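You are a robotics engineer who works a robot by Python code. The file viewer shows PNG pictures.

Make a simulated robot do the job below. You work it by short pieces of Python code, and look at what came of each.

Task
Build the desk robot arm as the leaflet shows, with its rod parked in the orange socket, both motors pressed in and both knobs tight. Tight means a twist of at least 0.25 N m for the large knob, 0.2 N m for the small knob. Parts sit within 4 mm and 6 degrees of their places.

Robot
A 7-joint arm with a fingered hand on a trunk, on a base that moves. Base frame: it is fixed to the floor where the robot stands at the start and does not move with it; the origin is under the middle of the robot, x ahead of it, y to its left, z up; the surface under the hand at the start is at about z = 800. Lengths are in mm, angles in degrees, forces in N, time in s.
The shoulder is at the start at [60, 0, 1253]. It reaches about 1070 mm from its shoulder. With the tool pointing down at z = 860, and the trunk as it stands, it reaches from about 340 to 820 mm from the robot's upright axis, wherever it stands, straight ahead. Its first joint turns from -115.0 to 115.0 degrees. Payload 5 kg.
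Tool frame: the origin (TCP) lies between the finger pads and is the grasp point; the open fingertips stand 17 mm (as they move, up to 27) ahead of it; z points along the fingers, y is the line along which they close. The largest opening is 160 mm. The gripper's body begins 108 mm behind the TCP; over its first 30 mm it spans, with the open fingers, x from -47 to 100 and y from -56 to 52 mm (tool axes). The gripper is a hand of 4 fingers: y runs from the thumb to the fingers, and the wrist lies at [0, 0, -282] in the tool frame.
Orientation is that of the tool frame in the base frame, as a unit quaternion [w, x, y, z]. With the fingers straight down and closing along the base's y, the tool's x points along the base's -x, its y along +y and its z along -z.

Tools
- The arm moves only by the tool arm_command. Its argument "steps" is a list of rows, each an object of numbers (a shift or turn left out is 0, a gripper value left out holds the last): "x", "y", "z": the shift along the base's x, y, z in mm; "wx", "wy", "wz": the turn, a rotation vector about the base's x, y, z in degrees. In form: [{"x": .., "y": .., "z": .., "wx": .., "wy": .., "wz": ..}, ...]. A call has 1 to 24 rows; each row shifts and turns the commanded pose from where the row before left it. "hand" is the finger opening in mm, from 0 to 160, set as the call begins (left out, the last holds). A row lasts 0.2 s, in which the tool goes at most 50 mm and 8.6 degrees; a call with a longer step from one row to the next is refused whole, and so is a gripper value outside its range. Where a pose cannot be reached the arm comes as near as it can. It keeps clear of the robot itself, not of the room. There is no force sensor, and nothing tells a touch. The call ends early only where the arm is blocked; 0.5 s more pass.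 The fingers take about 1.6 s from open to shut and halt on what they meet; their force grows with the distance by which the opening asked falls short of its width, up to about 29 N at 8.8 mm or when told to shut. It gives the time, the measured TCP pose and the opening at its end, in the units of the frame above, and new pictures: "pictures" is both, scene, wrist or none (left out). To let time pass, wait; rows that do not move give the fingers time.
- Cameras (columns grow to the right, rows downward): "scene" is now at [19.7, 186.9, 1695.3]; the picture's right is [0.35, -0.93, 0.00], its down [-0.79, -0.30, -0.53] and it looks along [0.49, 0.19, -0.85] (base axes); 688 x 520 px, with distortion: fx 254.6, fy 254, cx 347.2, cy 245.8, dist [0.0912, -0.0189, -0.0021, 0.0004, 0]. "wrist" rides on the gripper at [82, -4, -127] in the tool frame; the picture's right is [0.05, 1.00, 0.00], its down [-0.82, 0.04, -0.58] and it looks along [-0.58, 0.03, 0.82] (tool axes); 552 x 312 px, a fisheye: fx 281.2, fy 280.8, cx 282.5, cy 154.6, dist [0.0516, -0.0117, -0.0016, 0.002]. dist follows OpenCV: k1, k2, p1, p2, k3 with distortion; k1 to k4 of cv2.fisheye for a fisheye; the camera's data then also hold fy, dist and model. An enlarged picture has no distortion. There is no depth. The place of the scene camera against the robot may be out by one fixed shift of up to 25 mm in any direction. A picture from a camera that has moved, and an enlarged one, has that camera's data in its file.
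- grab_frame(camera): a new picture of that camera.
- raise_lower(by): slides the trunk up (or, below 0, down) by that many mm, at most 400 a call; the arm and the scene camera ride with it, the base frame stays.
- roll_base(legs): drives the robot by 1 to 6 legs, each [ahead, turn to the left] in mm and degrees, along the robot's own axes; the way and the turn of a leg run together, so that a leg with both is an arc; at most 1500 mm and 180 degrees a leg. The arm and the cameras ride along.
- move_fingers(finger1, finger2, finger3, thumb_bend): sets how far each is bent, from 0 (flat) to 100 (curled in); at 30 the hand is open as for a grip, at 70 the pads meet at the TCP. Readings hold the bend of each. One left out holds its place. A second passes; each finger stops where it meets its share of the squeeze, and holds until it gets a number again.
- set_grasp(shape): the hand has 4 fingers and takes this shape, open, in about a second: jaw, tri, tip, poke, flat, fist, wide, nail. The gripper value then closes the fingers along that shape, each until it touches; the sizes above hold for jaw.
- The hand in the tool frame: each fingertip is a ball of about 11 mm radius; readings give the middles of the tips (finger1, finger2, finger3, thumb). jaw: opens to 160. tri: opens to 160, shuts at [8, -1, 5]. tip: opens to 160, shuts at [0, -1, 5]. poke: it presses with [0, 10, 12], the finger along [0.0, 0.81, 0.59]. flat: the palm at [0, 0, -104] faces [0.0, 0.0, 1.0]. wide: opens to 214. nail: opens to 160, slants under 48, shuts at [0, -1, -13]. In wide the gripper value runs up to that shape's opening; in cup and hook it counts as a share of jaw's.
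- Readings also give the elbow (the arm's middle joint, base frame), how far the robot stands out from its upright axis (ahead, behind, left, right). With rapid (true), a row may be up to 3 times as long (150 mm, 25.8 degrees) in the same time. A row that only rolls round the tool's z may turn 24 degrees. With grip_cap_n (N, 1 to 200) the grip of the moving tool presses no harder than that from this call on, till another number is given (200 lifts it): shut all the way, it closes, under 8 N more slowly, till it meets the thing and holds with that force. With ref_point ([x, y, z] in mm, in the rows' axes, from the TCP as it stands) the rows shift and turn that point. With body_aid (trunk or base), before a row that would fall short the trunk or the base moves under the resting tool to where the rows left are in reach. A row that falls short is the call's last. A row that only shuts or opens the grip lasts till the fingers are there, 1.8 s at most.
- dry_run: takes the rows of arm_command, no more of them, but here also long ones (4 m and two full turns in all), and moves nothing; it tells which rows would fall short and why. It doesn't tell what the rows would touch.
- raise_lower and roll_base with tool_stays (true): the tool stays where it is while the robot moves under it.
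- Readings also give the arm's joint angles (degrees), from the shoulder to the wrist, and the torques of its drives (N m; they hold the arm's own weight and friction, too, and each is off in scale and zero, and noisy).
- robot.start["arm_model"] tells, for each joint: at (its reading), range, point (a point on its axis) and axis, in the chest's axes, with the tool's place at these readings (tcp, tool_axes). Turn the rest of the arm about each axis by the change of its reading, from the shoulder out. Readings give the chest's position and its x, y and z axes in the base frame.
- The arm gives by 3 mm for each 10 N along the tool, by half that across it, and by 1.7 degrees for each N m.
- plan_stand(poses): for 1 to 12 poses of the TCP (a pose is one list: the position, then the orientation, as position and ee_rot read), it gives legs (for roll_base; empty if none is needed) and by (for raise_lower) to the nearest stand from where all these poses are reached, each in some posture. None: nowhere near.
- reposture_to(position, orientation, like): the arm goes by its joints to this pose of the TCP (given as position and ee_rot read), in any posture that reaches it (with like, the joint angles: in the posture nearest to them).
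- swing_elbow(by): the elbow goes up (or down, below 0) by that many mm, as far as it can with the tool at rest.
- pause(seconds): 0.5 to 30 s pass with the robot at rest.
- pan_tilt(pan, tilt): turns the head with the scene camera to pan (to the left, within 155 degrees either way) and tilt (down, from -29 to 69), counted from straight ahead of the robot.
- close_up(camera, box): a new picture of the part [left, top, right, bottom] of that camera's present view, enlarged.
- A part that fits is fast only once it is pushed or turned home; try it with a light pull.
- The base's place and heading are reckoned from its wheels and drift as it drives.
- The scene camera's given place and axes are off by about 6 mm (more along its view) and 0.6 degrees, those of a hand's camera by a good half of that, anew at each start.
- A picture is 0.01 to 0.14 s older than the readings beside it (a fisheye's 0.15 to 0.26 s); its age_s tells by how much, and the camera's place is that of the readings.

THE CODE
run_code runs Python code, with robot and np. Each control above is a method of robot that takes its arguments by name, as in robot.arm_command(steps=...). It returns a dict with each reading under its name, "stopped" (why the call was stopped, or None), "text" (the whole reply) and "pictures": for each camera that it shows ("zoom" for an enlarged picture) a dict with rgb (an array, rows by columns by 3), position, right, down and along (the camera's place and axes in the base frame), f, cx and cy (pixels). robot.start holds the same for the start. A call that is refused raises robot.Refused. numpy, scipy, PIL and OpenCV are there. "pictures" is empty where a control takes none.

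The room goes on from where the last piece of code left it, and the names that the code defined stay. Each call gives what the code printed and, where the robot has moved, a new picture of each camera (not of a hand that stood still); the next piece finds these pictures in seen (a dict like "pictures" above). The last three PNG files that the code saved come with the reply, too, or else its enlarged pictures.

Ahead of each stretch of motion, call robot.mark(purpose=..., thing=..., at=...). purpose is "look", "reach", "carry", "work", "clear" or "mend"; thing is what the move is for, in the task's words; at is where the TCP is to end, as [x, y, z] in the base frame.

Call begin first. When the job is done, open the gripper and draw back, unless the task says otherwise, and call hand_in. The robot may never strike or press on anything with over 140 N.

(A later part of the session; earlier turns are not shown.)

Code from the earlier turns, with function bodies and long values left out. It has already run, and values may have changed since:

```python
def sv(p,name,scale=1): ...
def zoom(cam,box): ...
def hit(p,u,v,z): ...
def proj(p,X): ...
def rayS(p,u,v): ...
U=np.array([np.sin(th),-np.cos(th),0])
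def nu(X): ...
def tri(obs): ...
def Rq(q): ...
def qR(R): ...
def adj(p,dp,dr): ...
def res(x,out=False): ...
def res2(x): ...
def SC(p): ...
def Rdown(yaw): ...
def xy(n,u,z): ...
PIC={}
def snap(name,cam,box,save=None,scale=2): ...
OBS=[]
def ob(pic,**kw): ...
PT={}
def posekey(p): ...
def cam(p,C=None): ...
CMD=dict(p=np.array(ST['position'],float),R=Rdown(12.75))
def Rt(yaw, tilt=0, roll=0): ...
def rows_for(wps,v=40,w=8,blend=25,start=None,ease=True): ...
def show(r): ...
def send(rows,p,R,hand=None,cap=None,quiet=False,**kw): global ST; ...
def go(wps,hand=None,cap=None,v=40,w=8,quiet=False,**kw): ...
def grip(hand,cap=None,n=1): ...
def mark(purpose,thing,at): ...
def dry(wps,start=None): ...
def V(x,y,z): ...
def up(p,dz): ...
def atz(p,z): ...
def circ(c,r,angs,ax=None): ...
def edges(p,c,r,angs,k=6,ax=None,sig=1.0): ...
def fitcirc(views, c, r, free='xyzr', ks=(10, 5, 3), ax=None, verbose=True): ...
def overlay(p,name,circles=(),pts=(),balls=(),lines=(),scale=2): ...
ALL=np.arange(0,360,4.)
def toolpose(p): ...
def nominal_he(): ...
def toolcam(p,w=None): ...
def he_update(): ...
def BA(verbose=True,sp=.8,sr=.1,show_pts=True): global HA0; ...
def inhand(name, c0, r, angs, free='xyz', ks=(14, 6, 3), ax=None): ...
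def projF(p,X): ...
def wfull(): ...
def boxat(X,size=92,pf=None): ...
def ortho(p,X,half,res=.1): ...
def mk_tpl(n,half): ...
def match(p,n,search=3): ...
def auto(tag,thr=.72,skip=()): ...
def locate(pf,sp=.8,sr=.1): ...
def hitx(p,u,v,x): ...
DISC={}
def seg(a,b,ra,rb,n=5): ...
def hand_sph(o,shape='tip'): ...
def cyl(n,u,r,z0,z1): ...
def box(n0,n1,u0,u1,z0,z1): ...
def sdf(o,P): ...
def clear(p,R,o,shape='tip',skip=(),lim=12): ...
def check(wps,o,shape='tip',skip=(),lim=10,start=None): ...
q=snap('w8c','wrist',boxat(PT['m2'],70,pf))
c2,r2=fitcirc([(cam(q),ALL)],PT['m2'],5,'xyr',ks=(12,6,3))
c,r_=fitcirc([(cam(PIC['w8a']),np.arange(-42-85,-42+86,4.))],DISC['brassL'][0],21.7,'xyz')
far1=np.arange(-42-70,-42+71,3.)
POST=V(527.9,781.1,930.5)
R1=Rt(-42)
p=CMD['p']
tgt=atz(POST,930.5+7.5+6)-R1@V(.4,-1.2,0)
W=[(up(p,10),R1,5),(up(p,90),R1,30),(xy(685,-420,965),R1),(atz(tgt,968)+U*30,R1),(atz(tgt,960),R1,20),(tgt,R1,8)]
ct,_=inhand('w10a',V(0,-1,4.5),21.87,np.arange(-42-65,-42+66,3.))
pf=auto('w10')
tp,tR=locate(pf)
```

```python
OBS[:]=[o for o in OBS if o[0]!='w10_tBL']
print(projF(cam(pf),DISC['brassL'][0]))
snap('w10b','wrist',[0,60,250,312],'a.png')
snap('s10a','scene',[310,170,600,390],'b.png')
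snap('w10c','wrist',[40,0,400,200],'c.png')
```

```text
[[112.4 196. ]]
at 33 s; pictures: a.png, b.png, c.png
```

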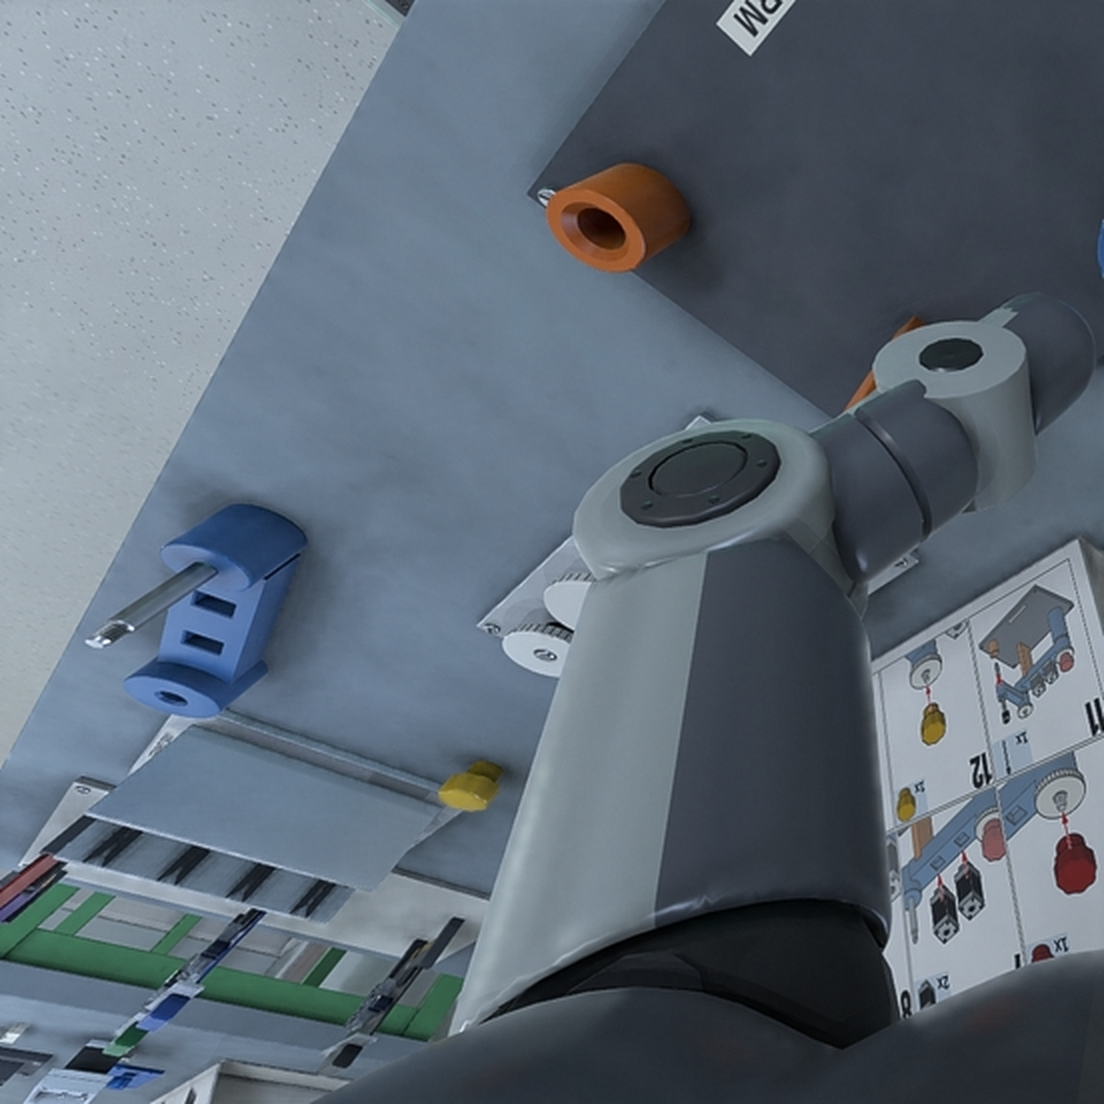

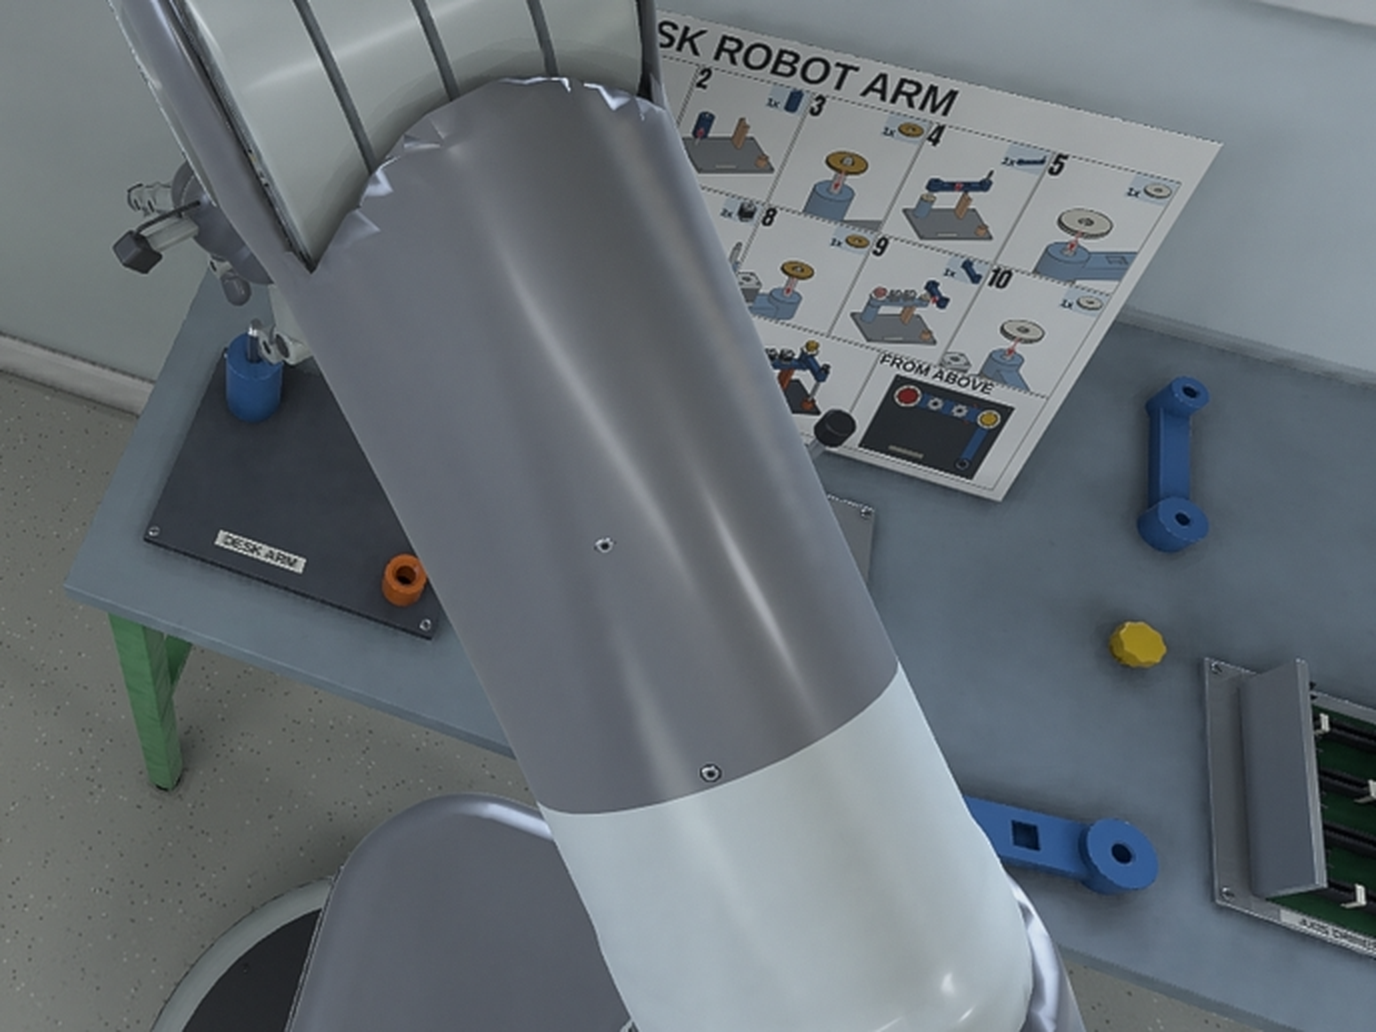

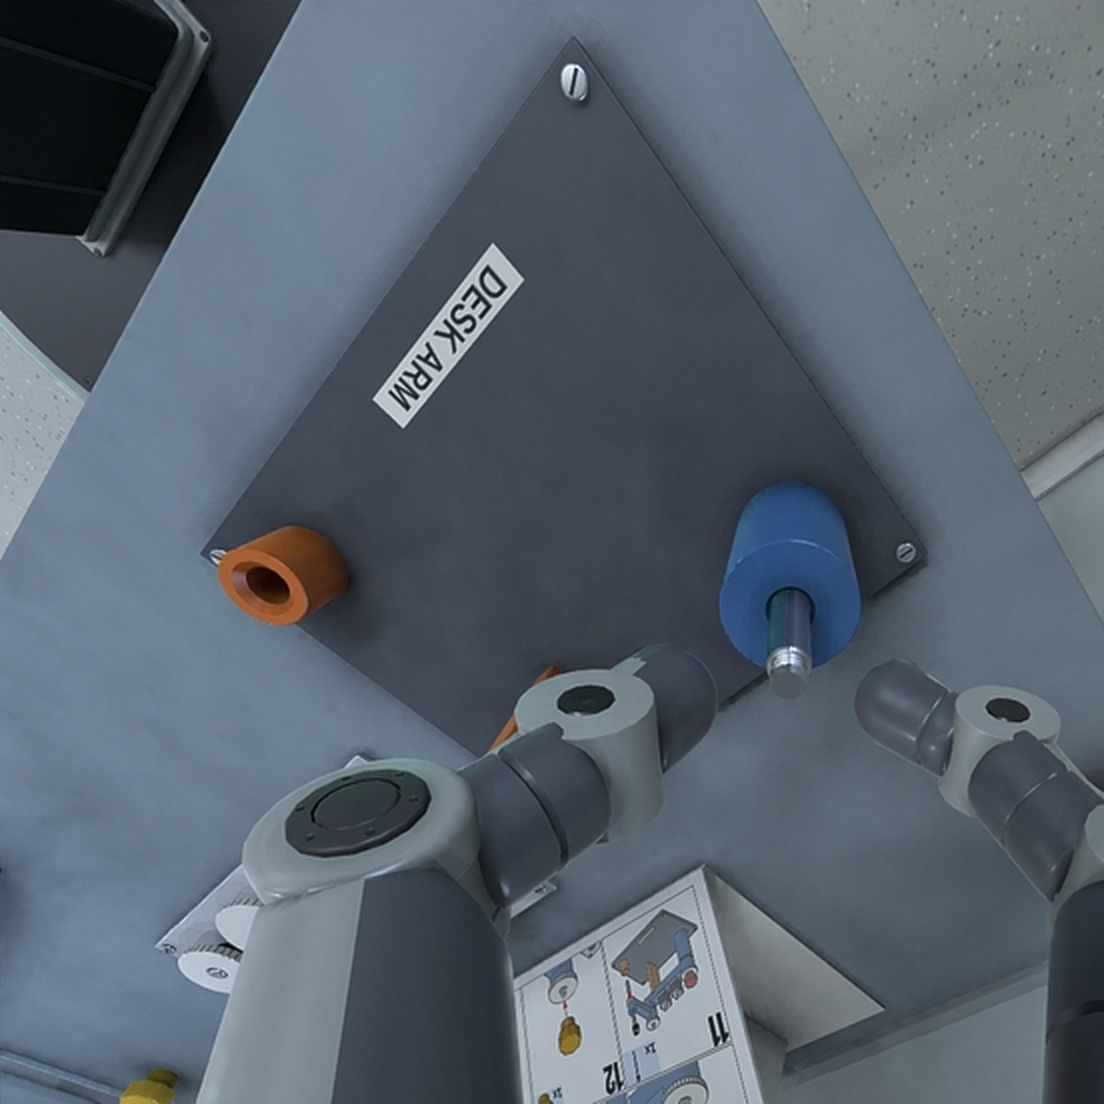

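```python
ob('w10a',post=(543,513),pBL=(883,126)); ob('w10c',pFL=(574,81),sock=(263,584)); ob('w10b',pin=(98,641),hub=(170,698),sock=(595,231),peg4=(545,654),tFR=(492,628))
OBS[:]=[o for o in OBS if o[0]!='w10_pBL']
snap('w10d','wrist',[110,0,202,60]); snap('w10e','wrist',[55,65,125,135])
p=CMD['p']; R1=Rt(-42); c=DISC['brassL'][0]
W=[(atz(p,968),R1,20),(xy(690,-470,968),R1),(atz(c,925)-U*25,R1),(atz(c,890),R1,30),(atz(c,860),R1,20)]
check(W,54)
mark('mend','large brass washer',atz(c,826))
r=go(W,hand=53)
pf=auto('w11'); tp,tR=locate(pf)
snap('w11a','wrist',boxat(c,120,pf),'a.png')
```

```text
clearance {}
t 35.5 stop None pos [577.6, 509.1, 858.5] nu [ 681.74 -357.82] err [ 1.53  2.74 -1.5 ] rot err [ 0.11 -0.03  0.06] open 52.4
  tips [[29.9, 125.1, -14.5], [-0.3, 36.2, 6.3], [-30.8, 124.8, -14.7], [0.1, -38.8, 4.1]] 
  q [-22.4, 43.0, -13.4, 124.4, 30.4, 18.6, -75.2] tq [0.56, -20.64, -0.87, -3.77, 0.15, -0.14, -0.08] chest z 1253.0
w11 [('pBR', 0.85), ('tFL', 0.83), ('m1', 0.94), ('m2', 0.96)]
locate [0.11, -1.06, 0.11, -0.02, -0.03, -0.07] rms 0.48 tool [577.9 506.7 860. ] tool-cmd [ 1.8  0.4 -0. ] rot [0.08, -0.06, 0.1]
at 35 s; pictures: scene, wrist, a.png
```

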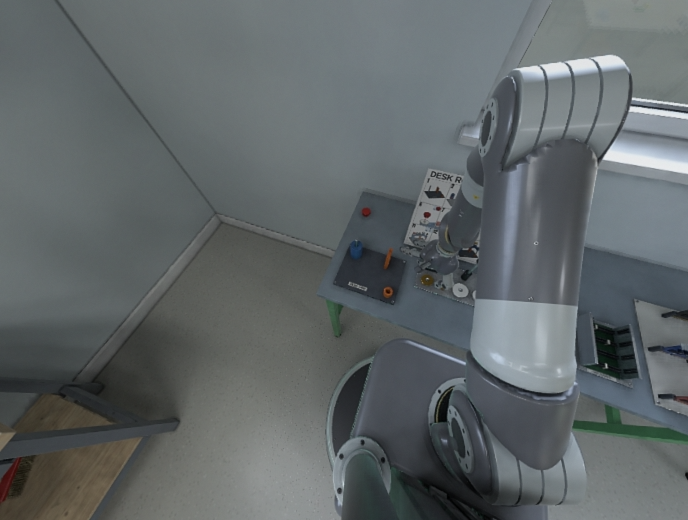

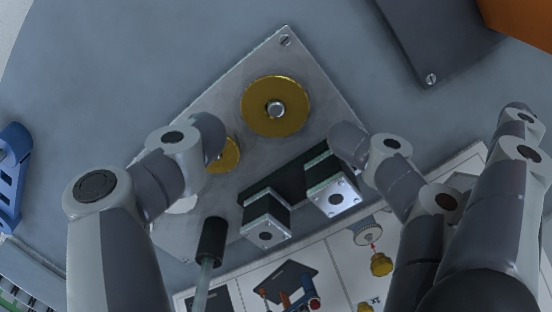

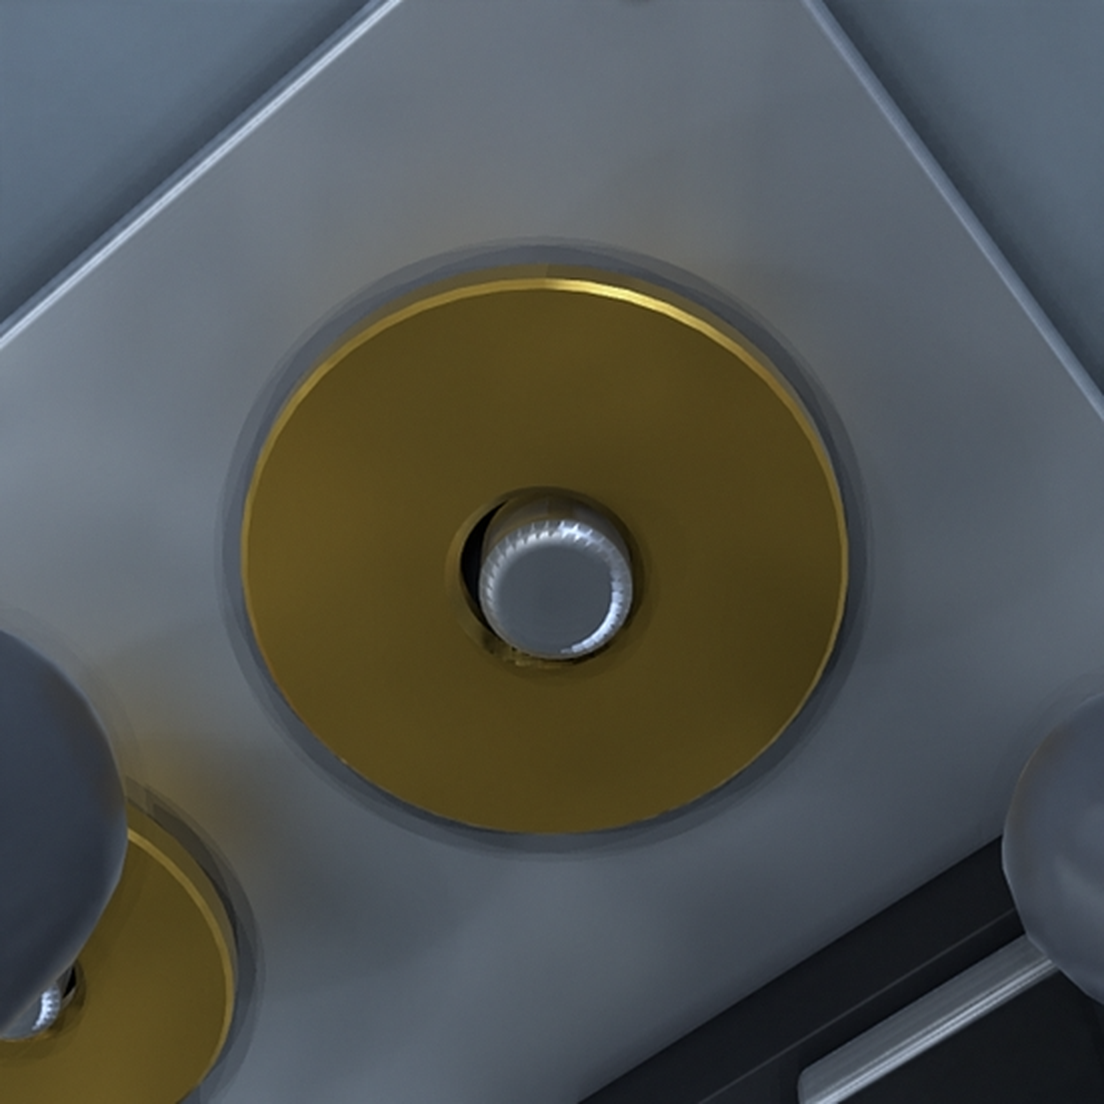

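```python
BA(show_pts=False)
tp,tR=toolpose(pf); print(tp,tp-CMD['p'])
c,r_=fitcirc([(cam(PIC['w11a']),np.arange(-42-85,-42+86,4.))],DISC['brassL'][0],21.87,'xy'); ct=tR.T@(c-tp); print('in tool',ct, 'peg in tool',tR.T@(PT['peg1']-tp))
R1=Rt(-42); p=CMD['p']+R1@V(ct[0]-.5,ct[1]+.3,0)
r=go([(atz(p,836),R1,12),(atz(p,824.6),R1,4)])
snap('w12a','wrist',[200,75,360,215],'a.png')
print(inhand('w12a',V(0,0,1.8),21.87,far1))
```

```text
cost 67.9 n 213
s [-14.32  -1.79   3.69  -0.91  -0.47   0.53] w [ 2.37  0.53  4.9  -0.05 -0.07  0.36] +- [0.49 0.51 1.16 0.1  0.09 0.1 ]
scene [  19.7  186.9 1695.3] [-1.61 -0.84  0.35 -0.01  0.04 -0.04]
scene [ 111.2  518.  1695.3] [ 1.24  1.3  -0.37  0.03  0.    0.03]
wrist [ 439.1 -100.9 1270.9] [-0.15  0.2  -0.21  0.07  0.13 -0.05]
wrist [ 447.6  757.6 1129.2] [ 0.16  0.23  1.01  0.12 -0.04 -0.04]
wrist [ 447.9  758.3 1004.6] [ 0.14 -0.08 -0.38 -0.03 -0.05  0.07]
wrist [ 455.5  818.7 1069. ] [-1.49 -1.19  0.53 -0.04 -0.07  0.01]
wrist [ 472.9  690.3 1148.6] [ 0.17  1.6  -0.92 -0.27  0.09  0.14]
wrist [501.  541.8 978.2] [ 1.01 -0.57  0.46 -0.04  0.01 -0.05]
wrist [503.5 542.7 986.9] [ 0.18 -0.38 -0.18 -0.02 -0.04 -0.06]
wrist [569.7 754.6 995. ] [-0.23  0.7   0.1   0.01 -0.    0.01]
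wrist [573.1 755.6 995. ] [ 0.    0.2   0.12  0.   -0.    0.  ]
wrist [ 584.6  329.7 1272.1] [-0.73 -0.88 -1.32  0.06  0.02 -0.07]
[577.9 507.4 859.7] [ 1.9  1.1 -0.3]
circle [575.71, 506.1, 823.01] nu [679.2, -355.35] r 21.87 med res 0.22 n 43
in tool [ 1.4 -2.3 36.7] peg in tool [ 0.6 -1.5 35.5]
t 36.9 stop None pos [575.0, 507.5, 823.7] nu [ 678.84 -356.88] err [ 0.63  2.47 -0.9 ] rot err [ 0.11 -0.03  0.06] open 52.4
  tips [[29.9, 125.1, -14.5], [-0.3, 36.2, 6.3], [-30.8, 124.8, -14.7], [0.1, -38.8, 4.1]] 
  q [-18.7, 47.7, -9.1, 123.1, 32.9, 13.5, -75.6] tq [-0.46, -20.95, -0.6, -3.45, 0.04, -0.07, 0.04] chest z 1252.9
(array([-0.6, -0.5,  2.7]), np.float64(21.87))
at 37 s; pictures: scene, wrist, a.png
```

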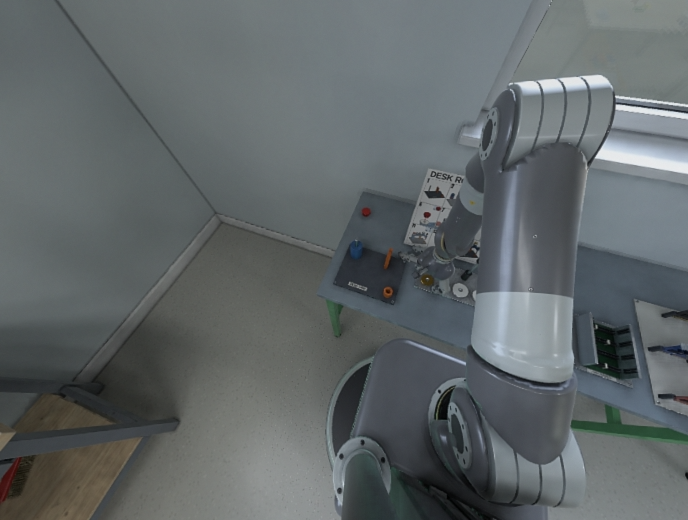

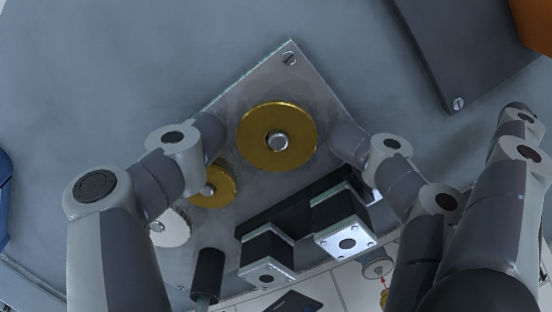

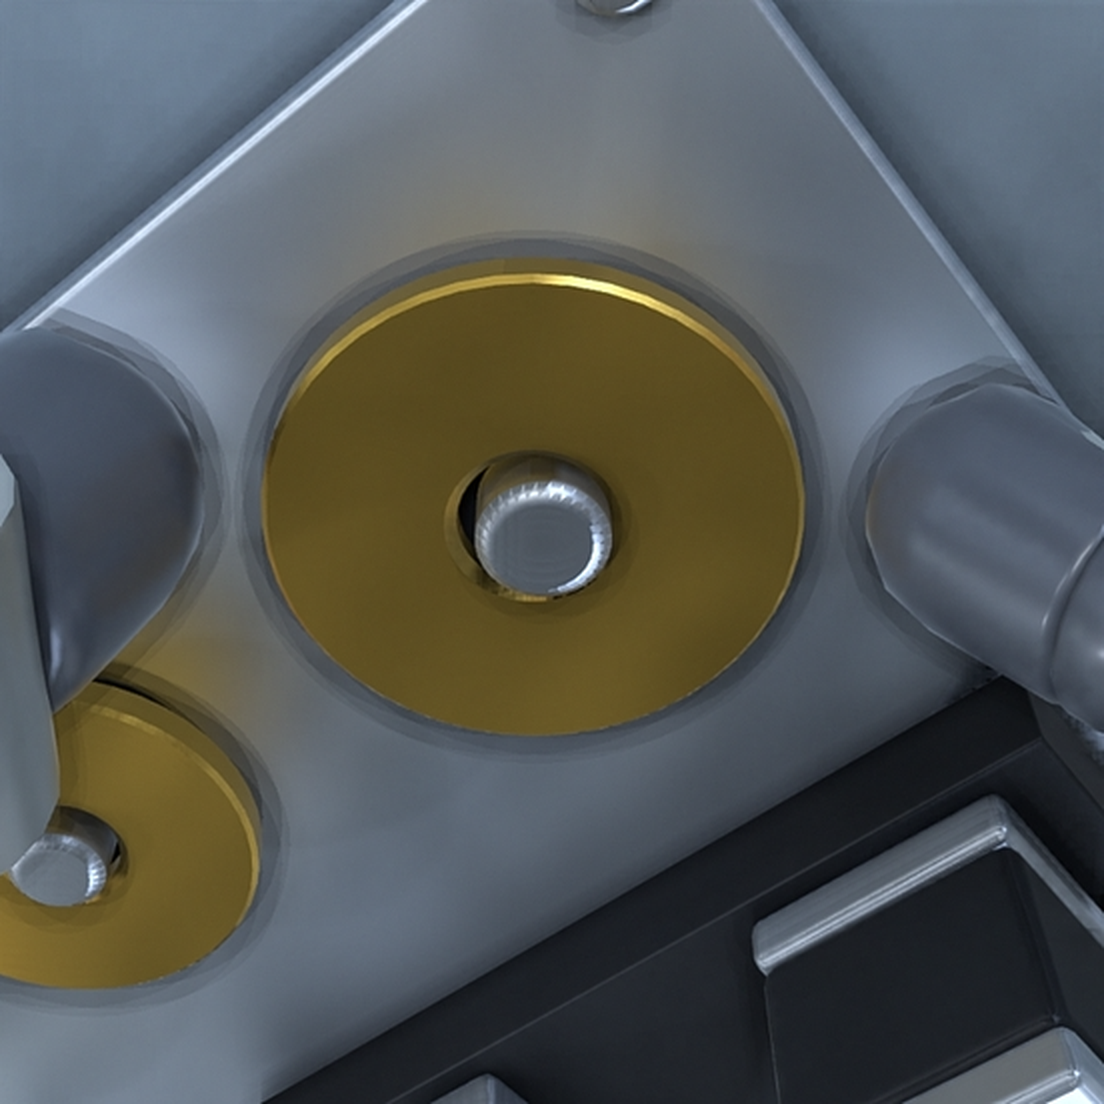

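```python
R1=Rt(-42); p=CMD['p']+R1@V(-.5,0,0)
r=go([(atz(p,822.1),R1,2.5)])
snap('w13a','wrist',[200,75,360,215],'a.png')
print(inhand('w13a',V(0,0,0.5),21.87,far1))
```

```text
t 37.3 stop None pos [575.2, 507.2, 823.5] nu [ 678.96 -356.54] err [0.39 2.41 1.4 ] rot err [ 0.11 -0.03  0.06] open 53.1
  tips [[29.9, 125.1, -14.5], [-0.3, 36.2, 6.3], [-30.8, 124.8, -14.7], [0.1, -38.8, 4.1]] 
  q [-18.6, 47.8, -9.2, 122.9, 32.8, 13.5, -75.6] tq [-0.13, -18.91, -1.1, -3.49, -0.12, -0.38, 0.02] chest z 1253.1
(array([-0.5, -0.8,  2.2]), np.float64(21.87))
at 37 s; pictures: scene, wrist, a.png
```

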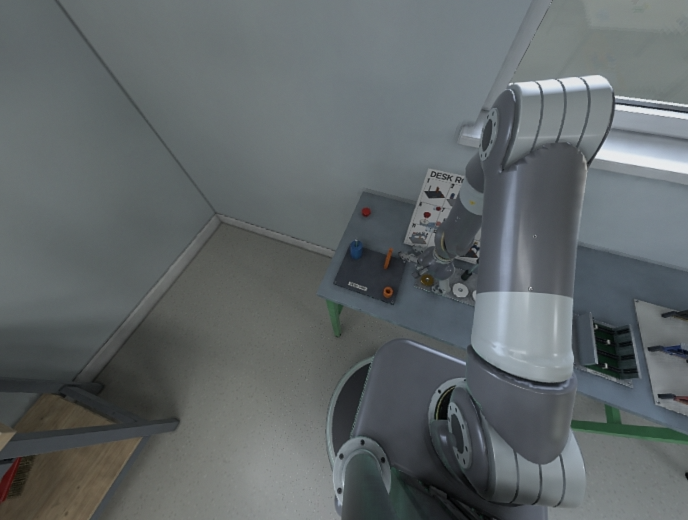

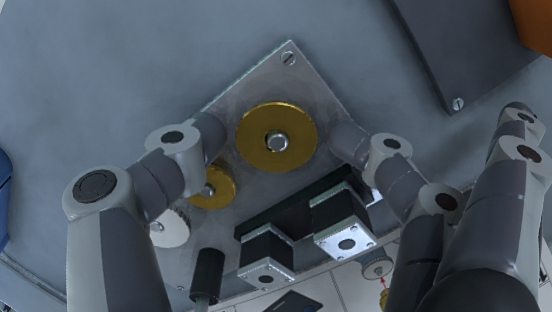

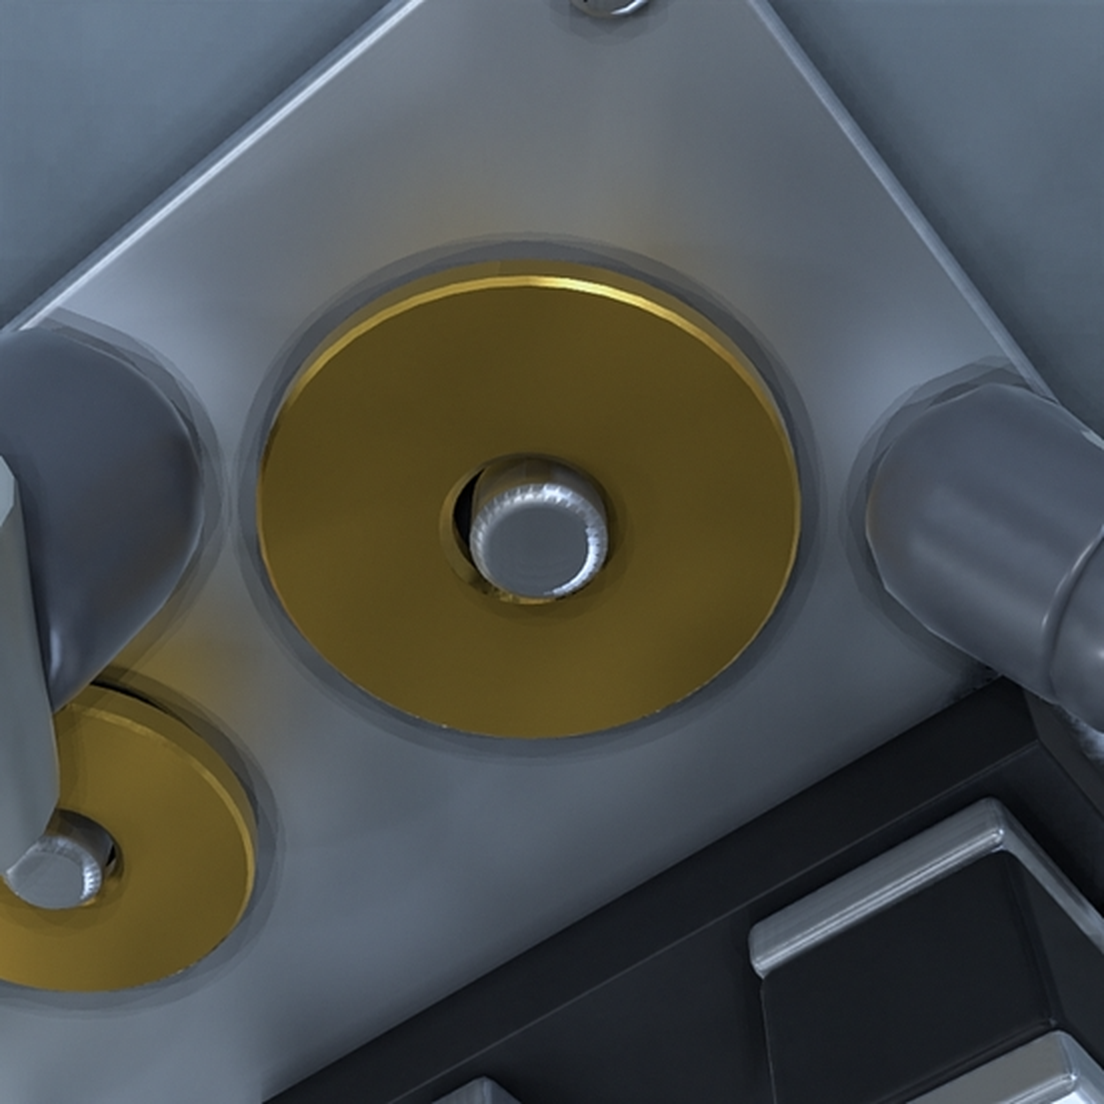

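```python
R1=Rt(-42); p=CMD['p']
r=go([(atz(p,824.0),R1,2.5)],quiet=True)
r=grip(0,cap=10)
snap('w14a','wrist',[200,75,360,215],'a.png')
print(inhand('w14a',V(0,0,2.5),21.87,far1))
mark('carry','large brass washer',atz(POST,892))
r=go([(atz(p,832),R1,3),(atz(p,845),R1,8)])
snap('w14b','wrist',[200,75,360,215],'b.png')
print(inhand('w14b',V(0,0,2.5),21.87,far1))
```

```text
t 38.8 stop None pos [576.2, 506.6, 824.7] nu [ 679.79 -355.72] err [1.39 1.81 0.7 ] rot err [ 0.11 -0.03  0.06] open 39.6
  tips [[29.9, 125.1, -14.5], [-0.6, 30.8, 6.4], [-30.8, 124.8, -14.7], [0.3, -32.9, 4.5]] 
  q [-18.7, 47.8, -9.3, 123.0, 32.7, 13.6, -75.6] tq [-0.76, -21.12, -0.69, -3.41, -0.01, -0.04, 0.03] chest z 1253.0
(array([ 0.7, -0.1,  2.1]), np.float64(21.87))
t 40.3 stop None pos [575.0, 506.2, 843.6] nu [ 678.53 -355.62] err [ 0.19  1.41 -1.4 ] rot err [ 0.22 -0.06  0.17] open 39.3
  tips [[29.6, 96.3, 3.9], [0.1, 28.4, 5.9], [-30.3, 99.2, 3.0], [-0.3, -32.2, 4.1]] 
  q [-20.2, 44.8, -10.9, 124.3, 31.2, 15.7, -75.0] tq [-0.6, -20.51, -0.96, -3.85, -0.04, 0.01, 0.06] chest z 1252.9
(array([ 0.6, -0.2,  2.4]), np.float64(21.87))
at 40 s; pictures: scene, wrist, a.png, b.png
```

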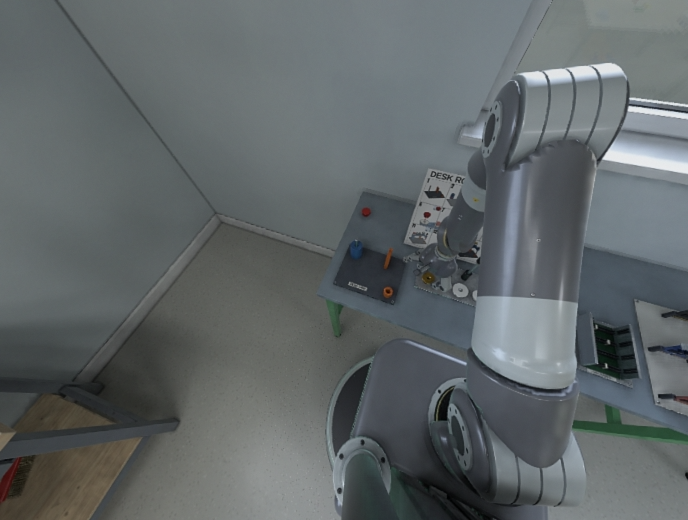

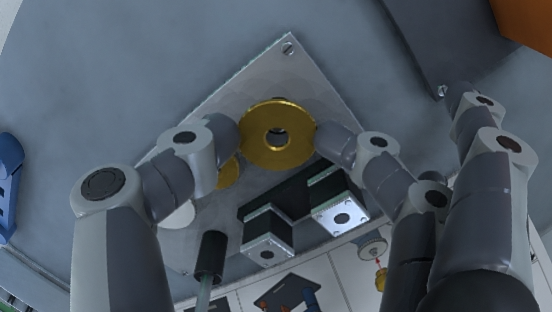

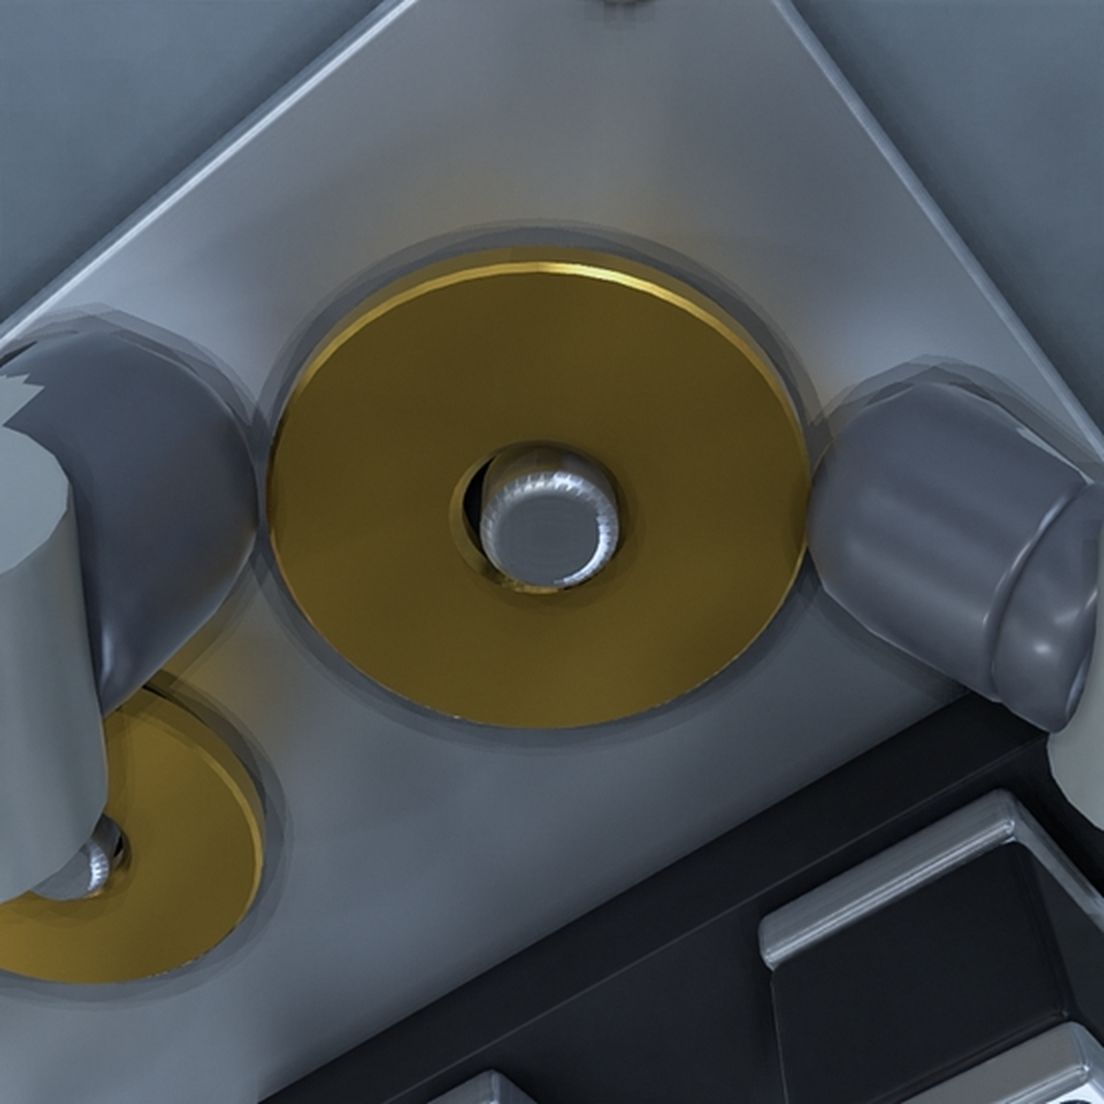

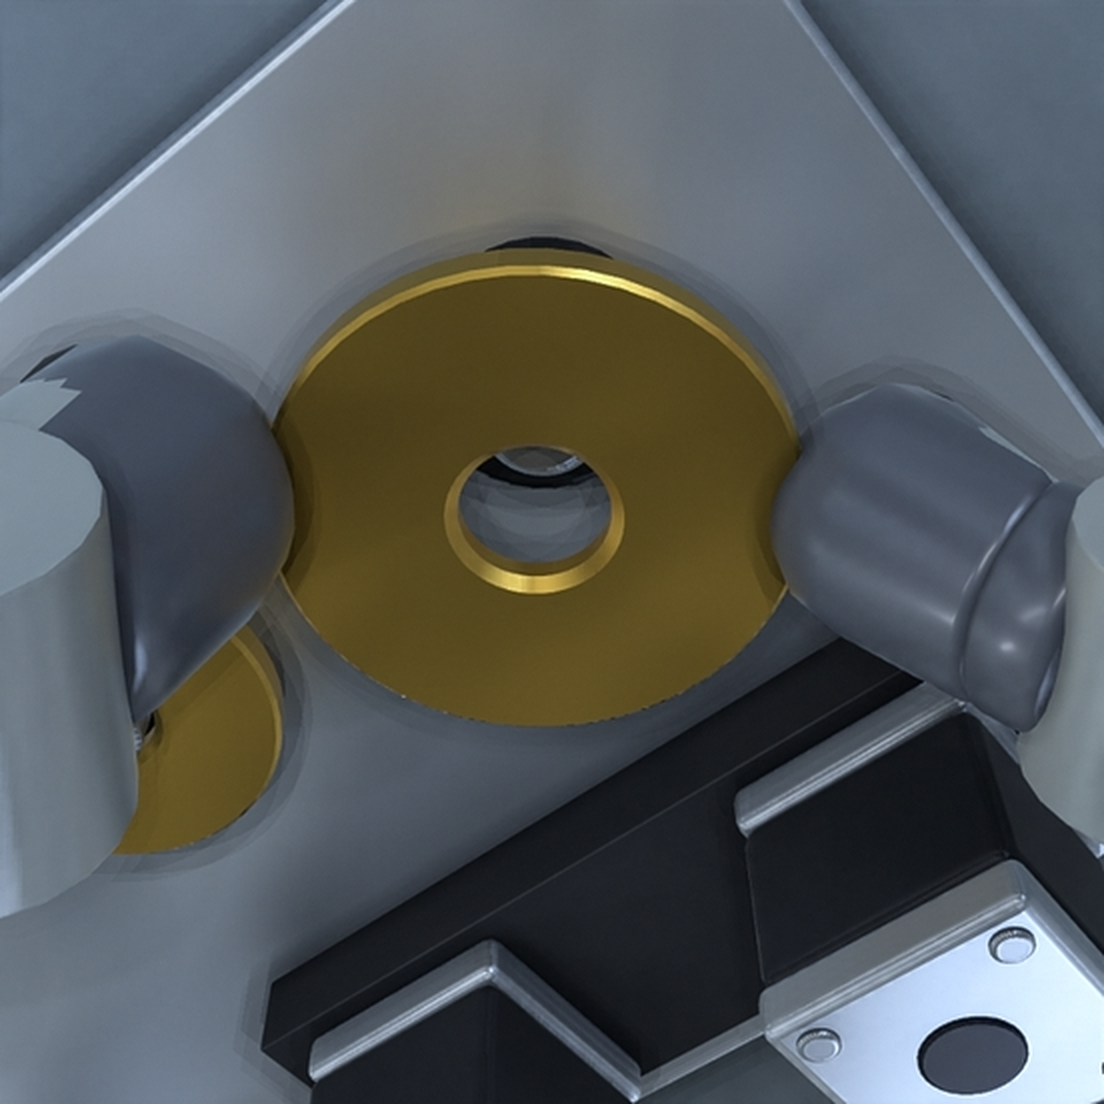

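```python
_hs=hand_sph
def hand_sph(o,shape='tip'):
    S=_hs(o,shape)
    for nm,x in(('f1',30),('f3',-30)):
        if shape=='tip' or(shape=='tri' and nm=='f3'): S[nm]=np.vstack([S[nm],np.array(seg((x,94,4.5),(x,106,0),11,11,3)+seg((x,94,4.5),(x,92,-17),11,11,3)+seg((x,92,-17),(x,74,-55),11,12,4))])
    return S
print(PT['post'])
R1=Rt(-42); p=CMD['p']; POST=V(528.0,781.5,930.3)
tgt=atz(POST,942)-R1@V(.6,-.2,0)
W=[(atz(p,920),R1,30),(xy(685,-420,965),R1),(atz(tgt,968)+U*30,R1),(atz(tgt,960),R1,20),(tgt,R1,8)]
check(W,40,skip=('brassL','tray','table'))
r=go(W)
snap('w15a','wrist',[200,60,360,215],'a.png')
ct,_=inhand('w15a',V(0.6,-.2,2.4),21.87,np.arange(-42-60,-42+61,3.)); print(ct)
pf=auto('w15'); snap('w15b','wrist',[110,0,202,60],'b.png'); snap('w15c','wrist',[290,30,382,122],'c.png')
```

```text
[529.3 782.  929. ]
clearance {}
t 43.4 stop None pos [527.8, 783.4, 940.7] nu [ 698.32 -636.11] err [-0.82  2.01 -1.3 ] rot err [ 0.    0.   -0.08] open 39.2
  tips [[30.0, 95.1, 4.4], [0.1, 28.4, 5.9], [-30.3, 99.2, 3.0], [-0.3, -32.2, 4.1]] 
  q [-59.5, 45.0, -25.7, 101.6, 16.2, 46.6, -42.7] tq [0.91, -24.22, -2.95, -6.72, 0.16, -0.21, -0.05] chest z 1252.9
[ 0.4 -0.2  2.8]
w15 [('pBL', 0.86), ('tBL', 0.86)]
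at 43 s; pictures: scene, wrist, a.png, b.png, c.png
```

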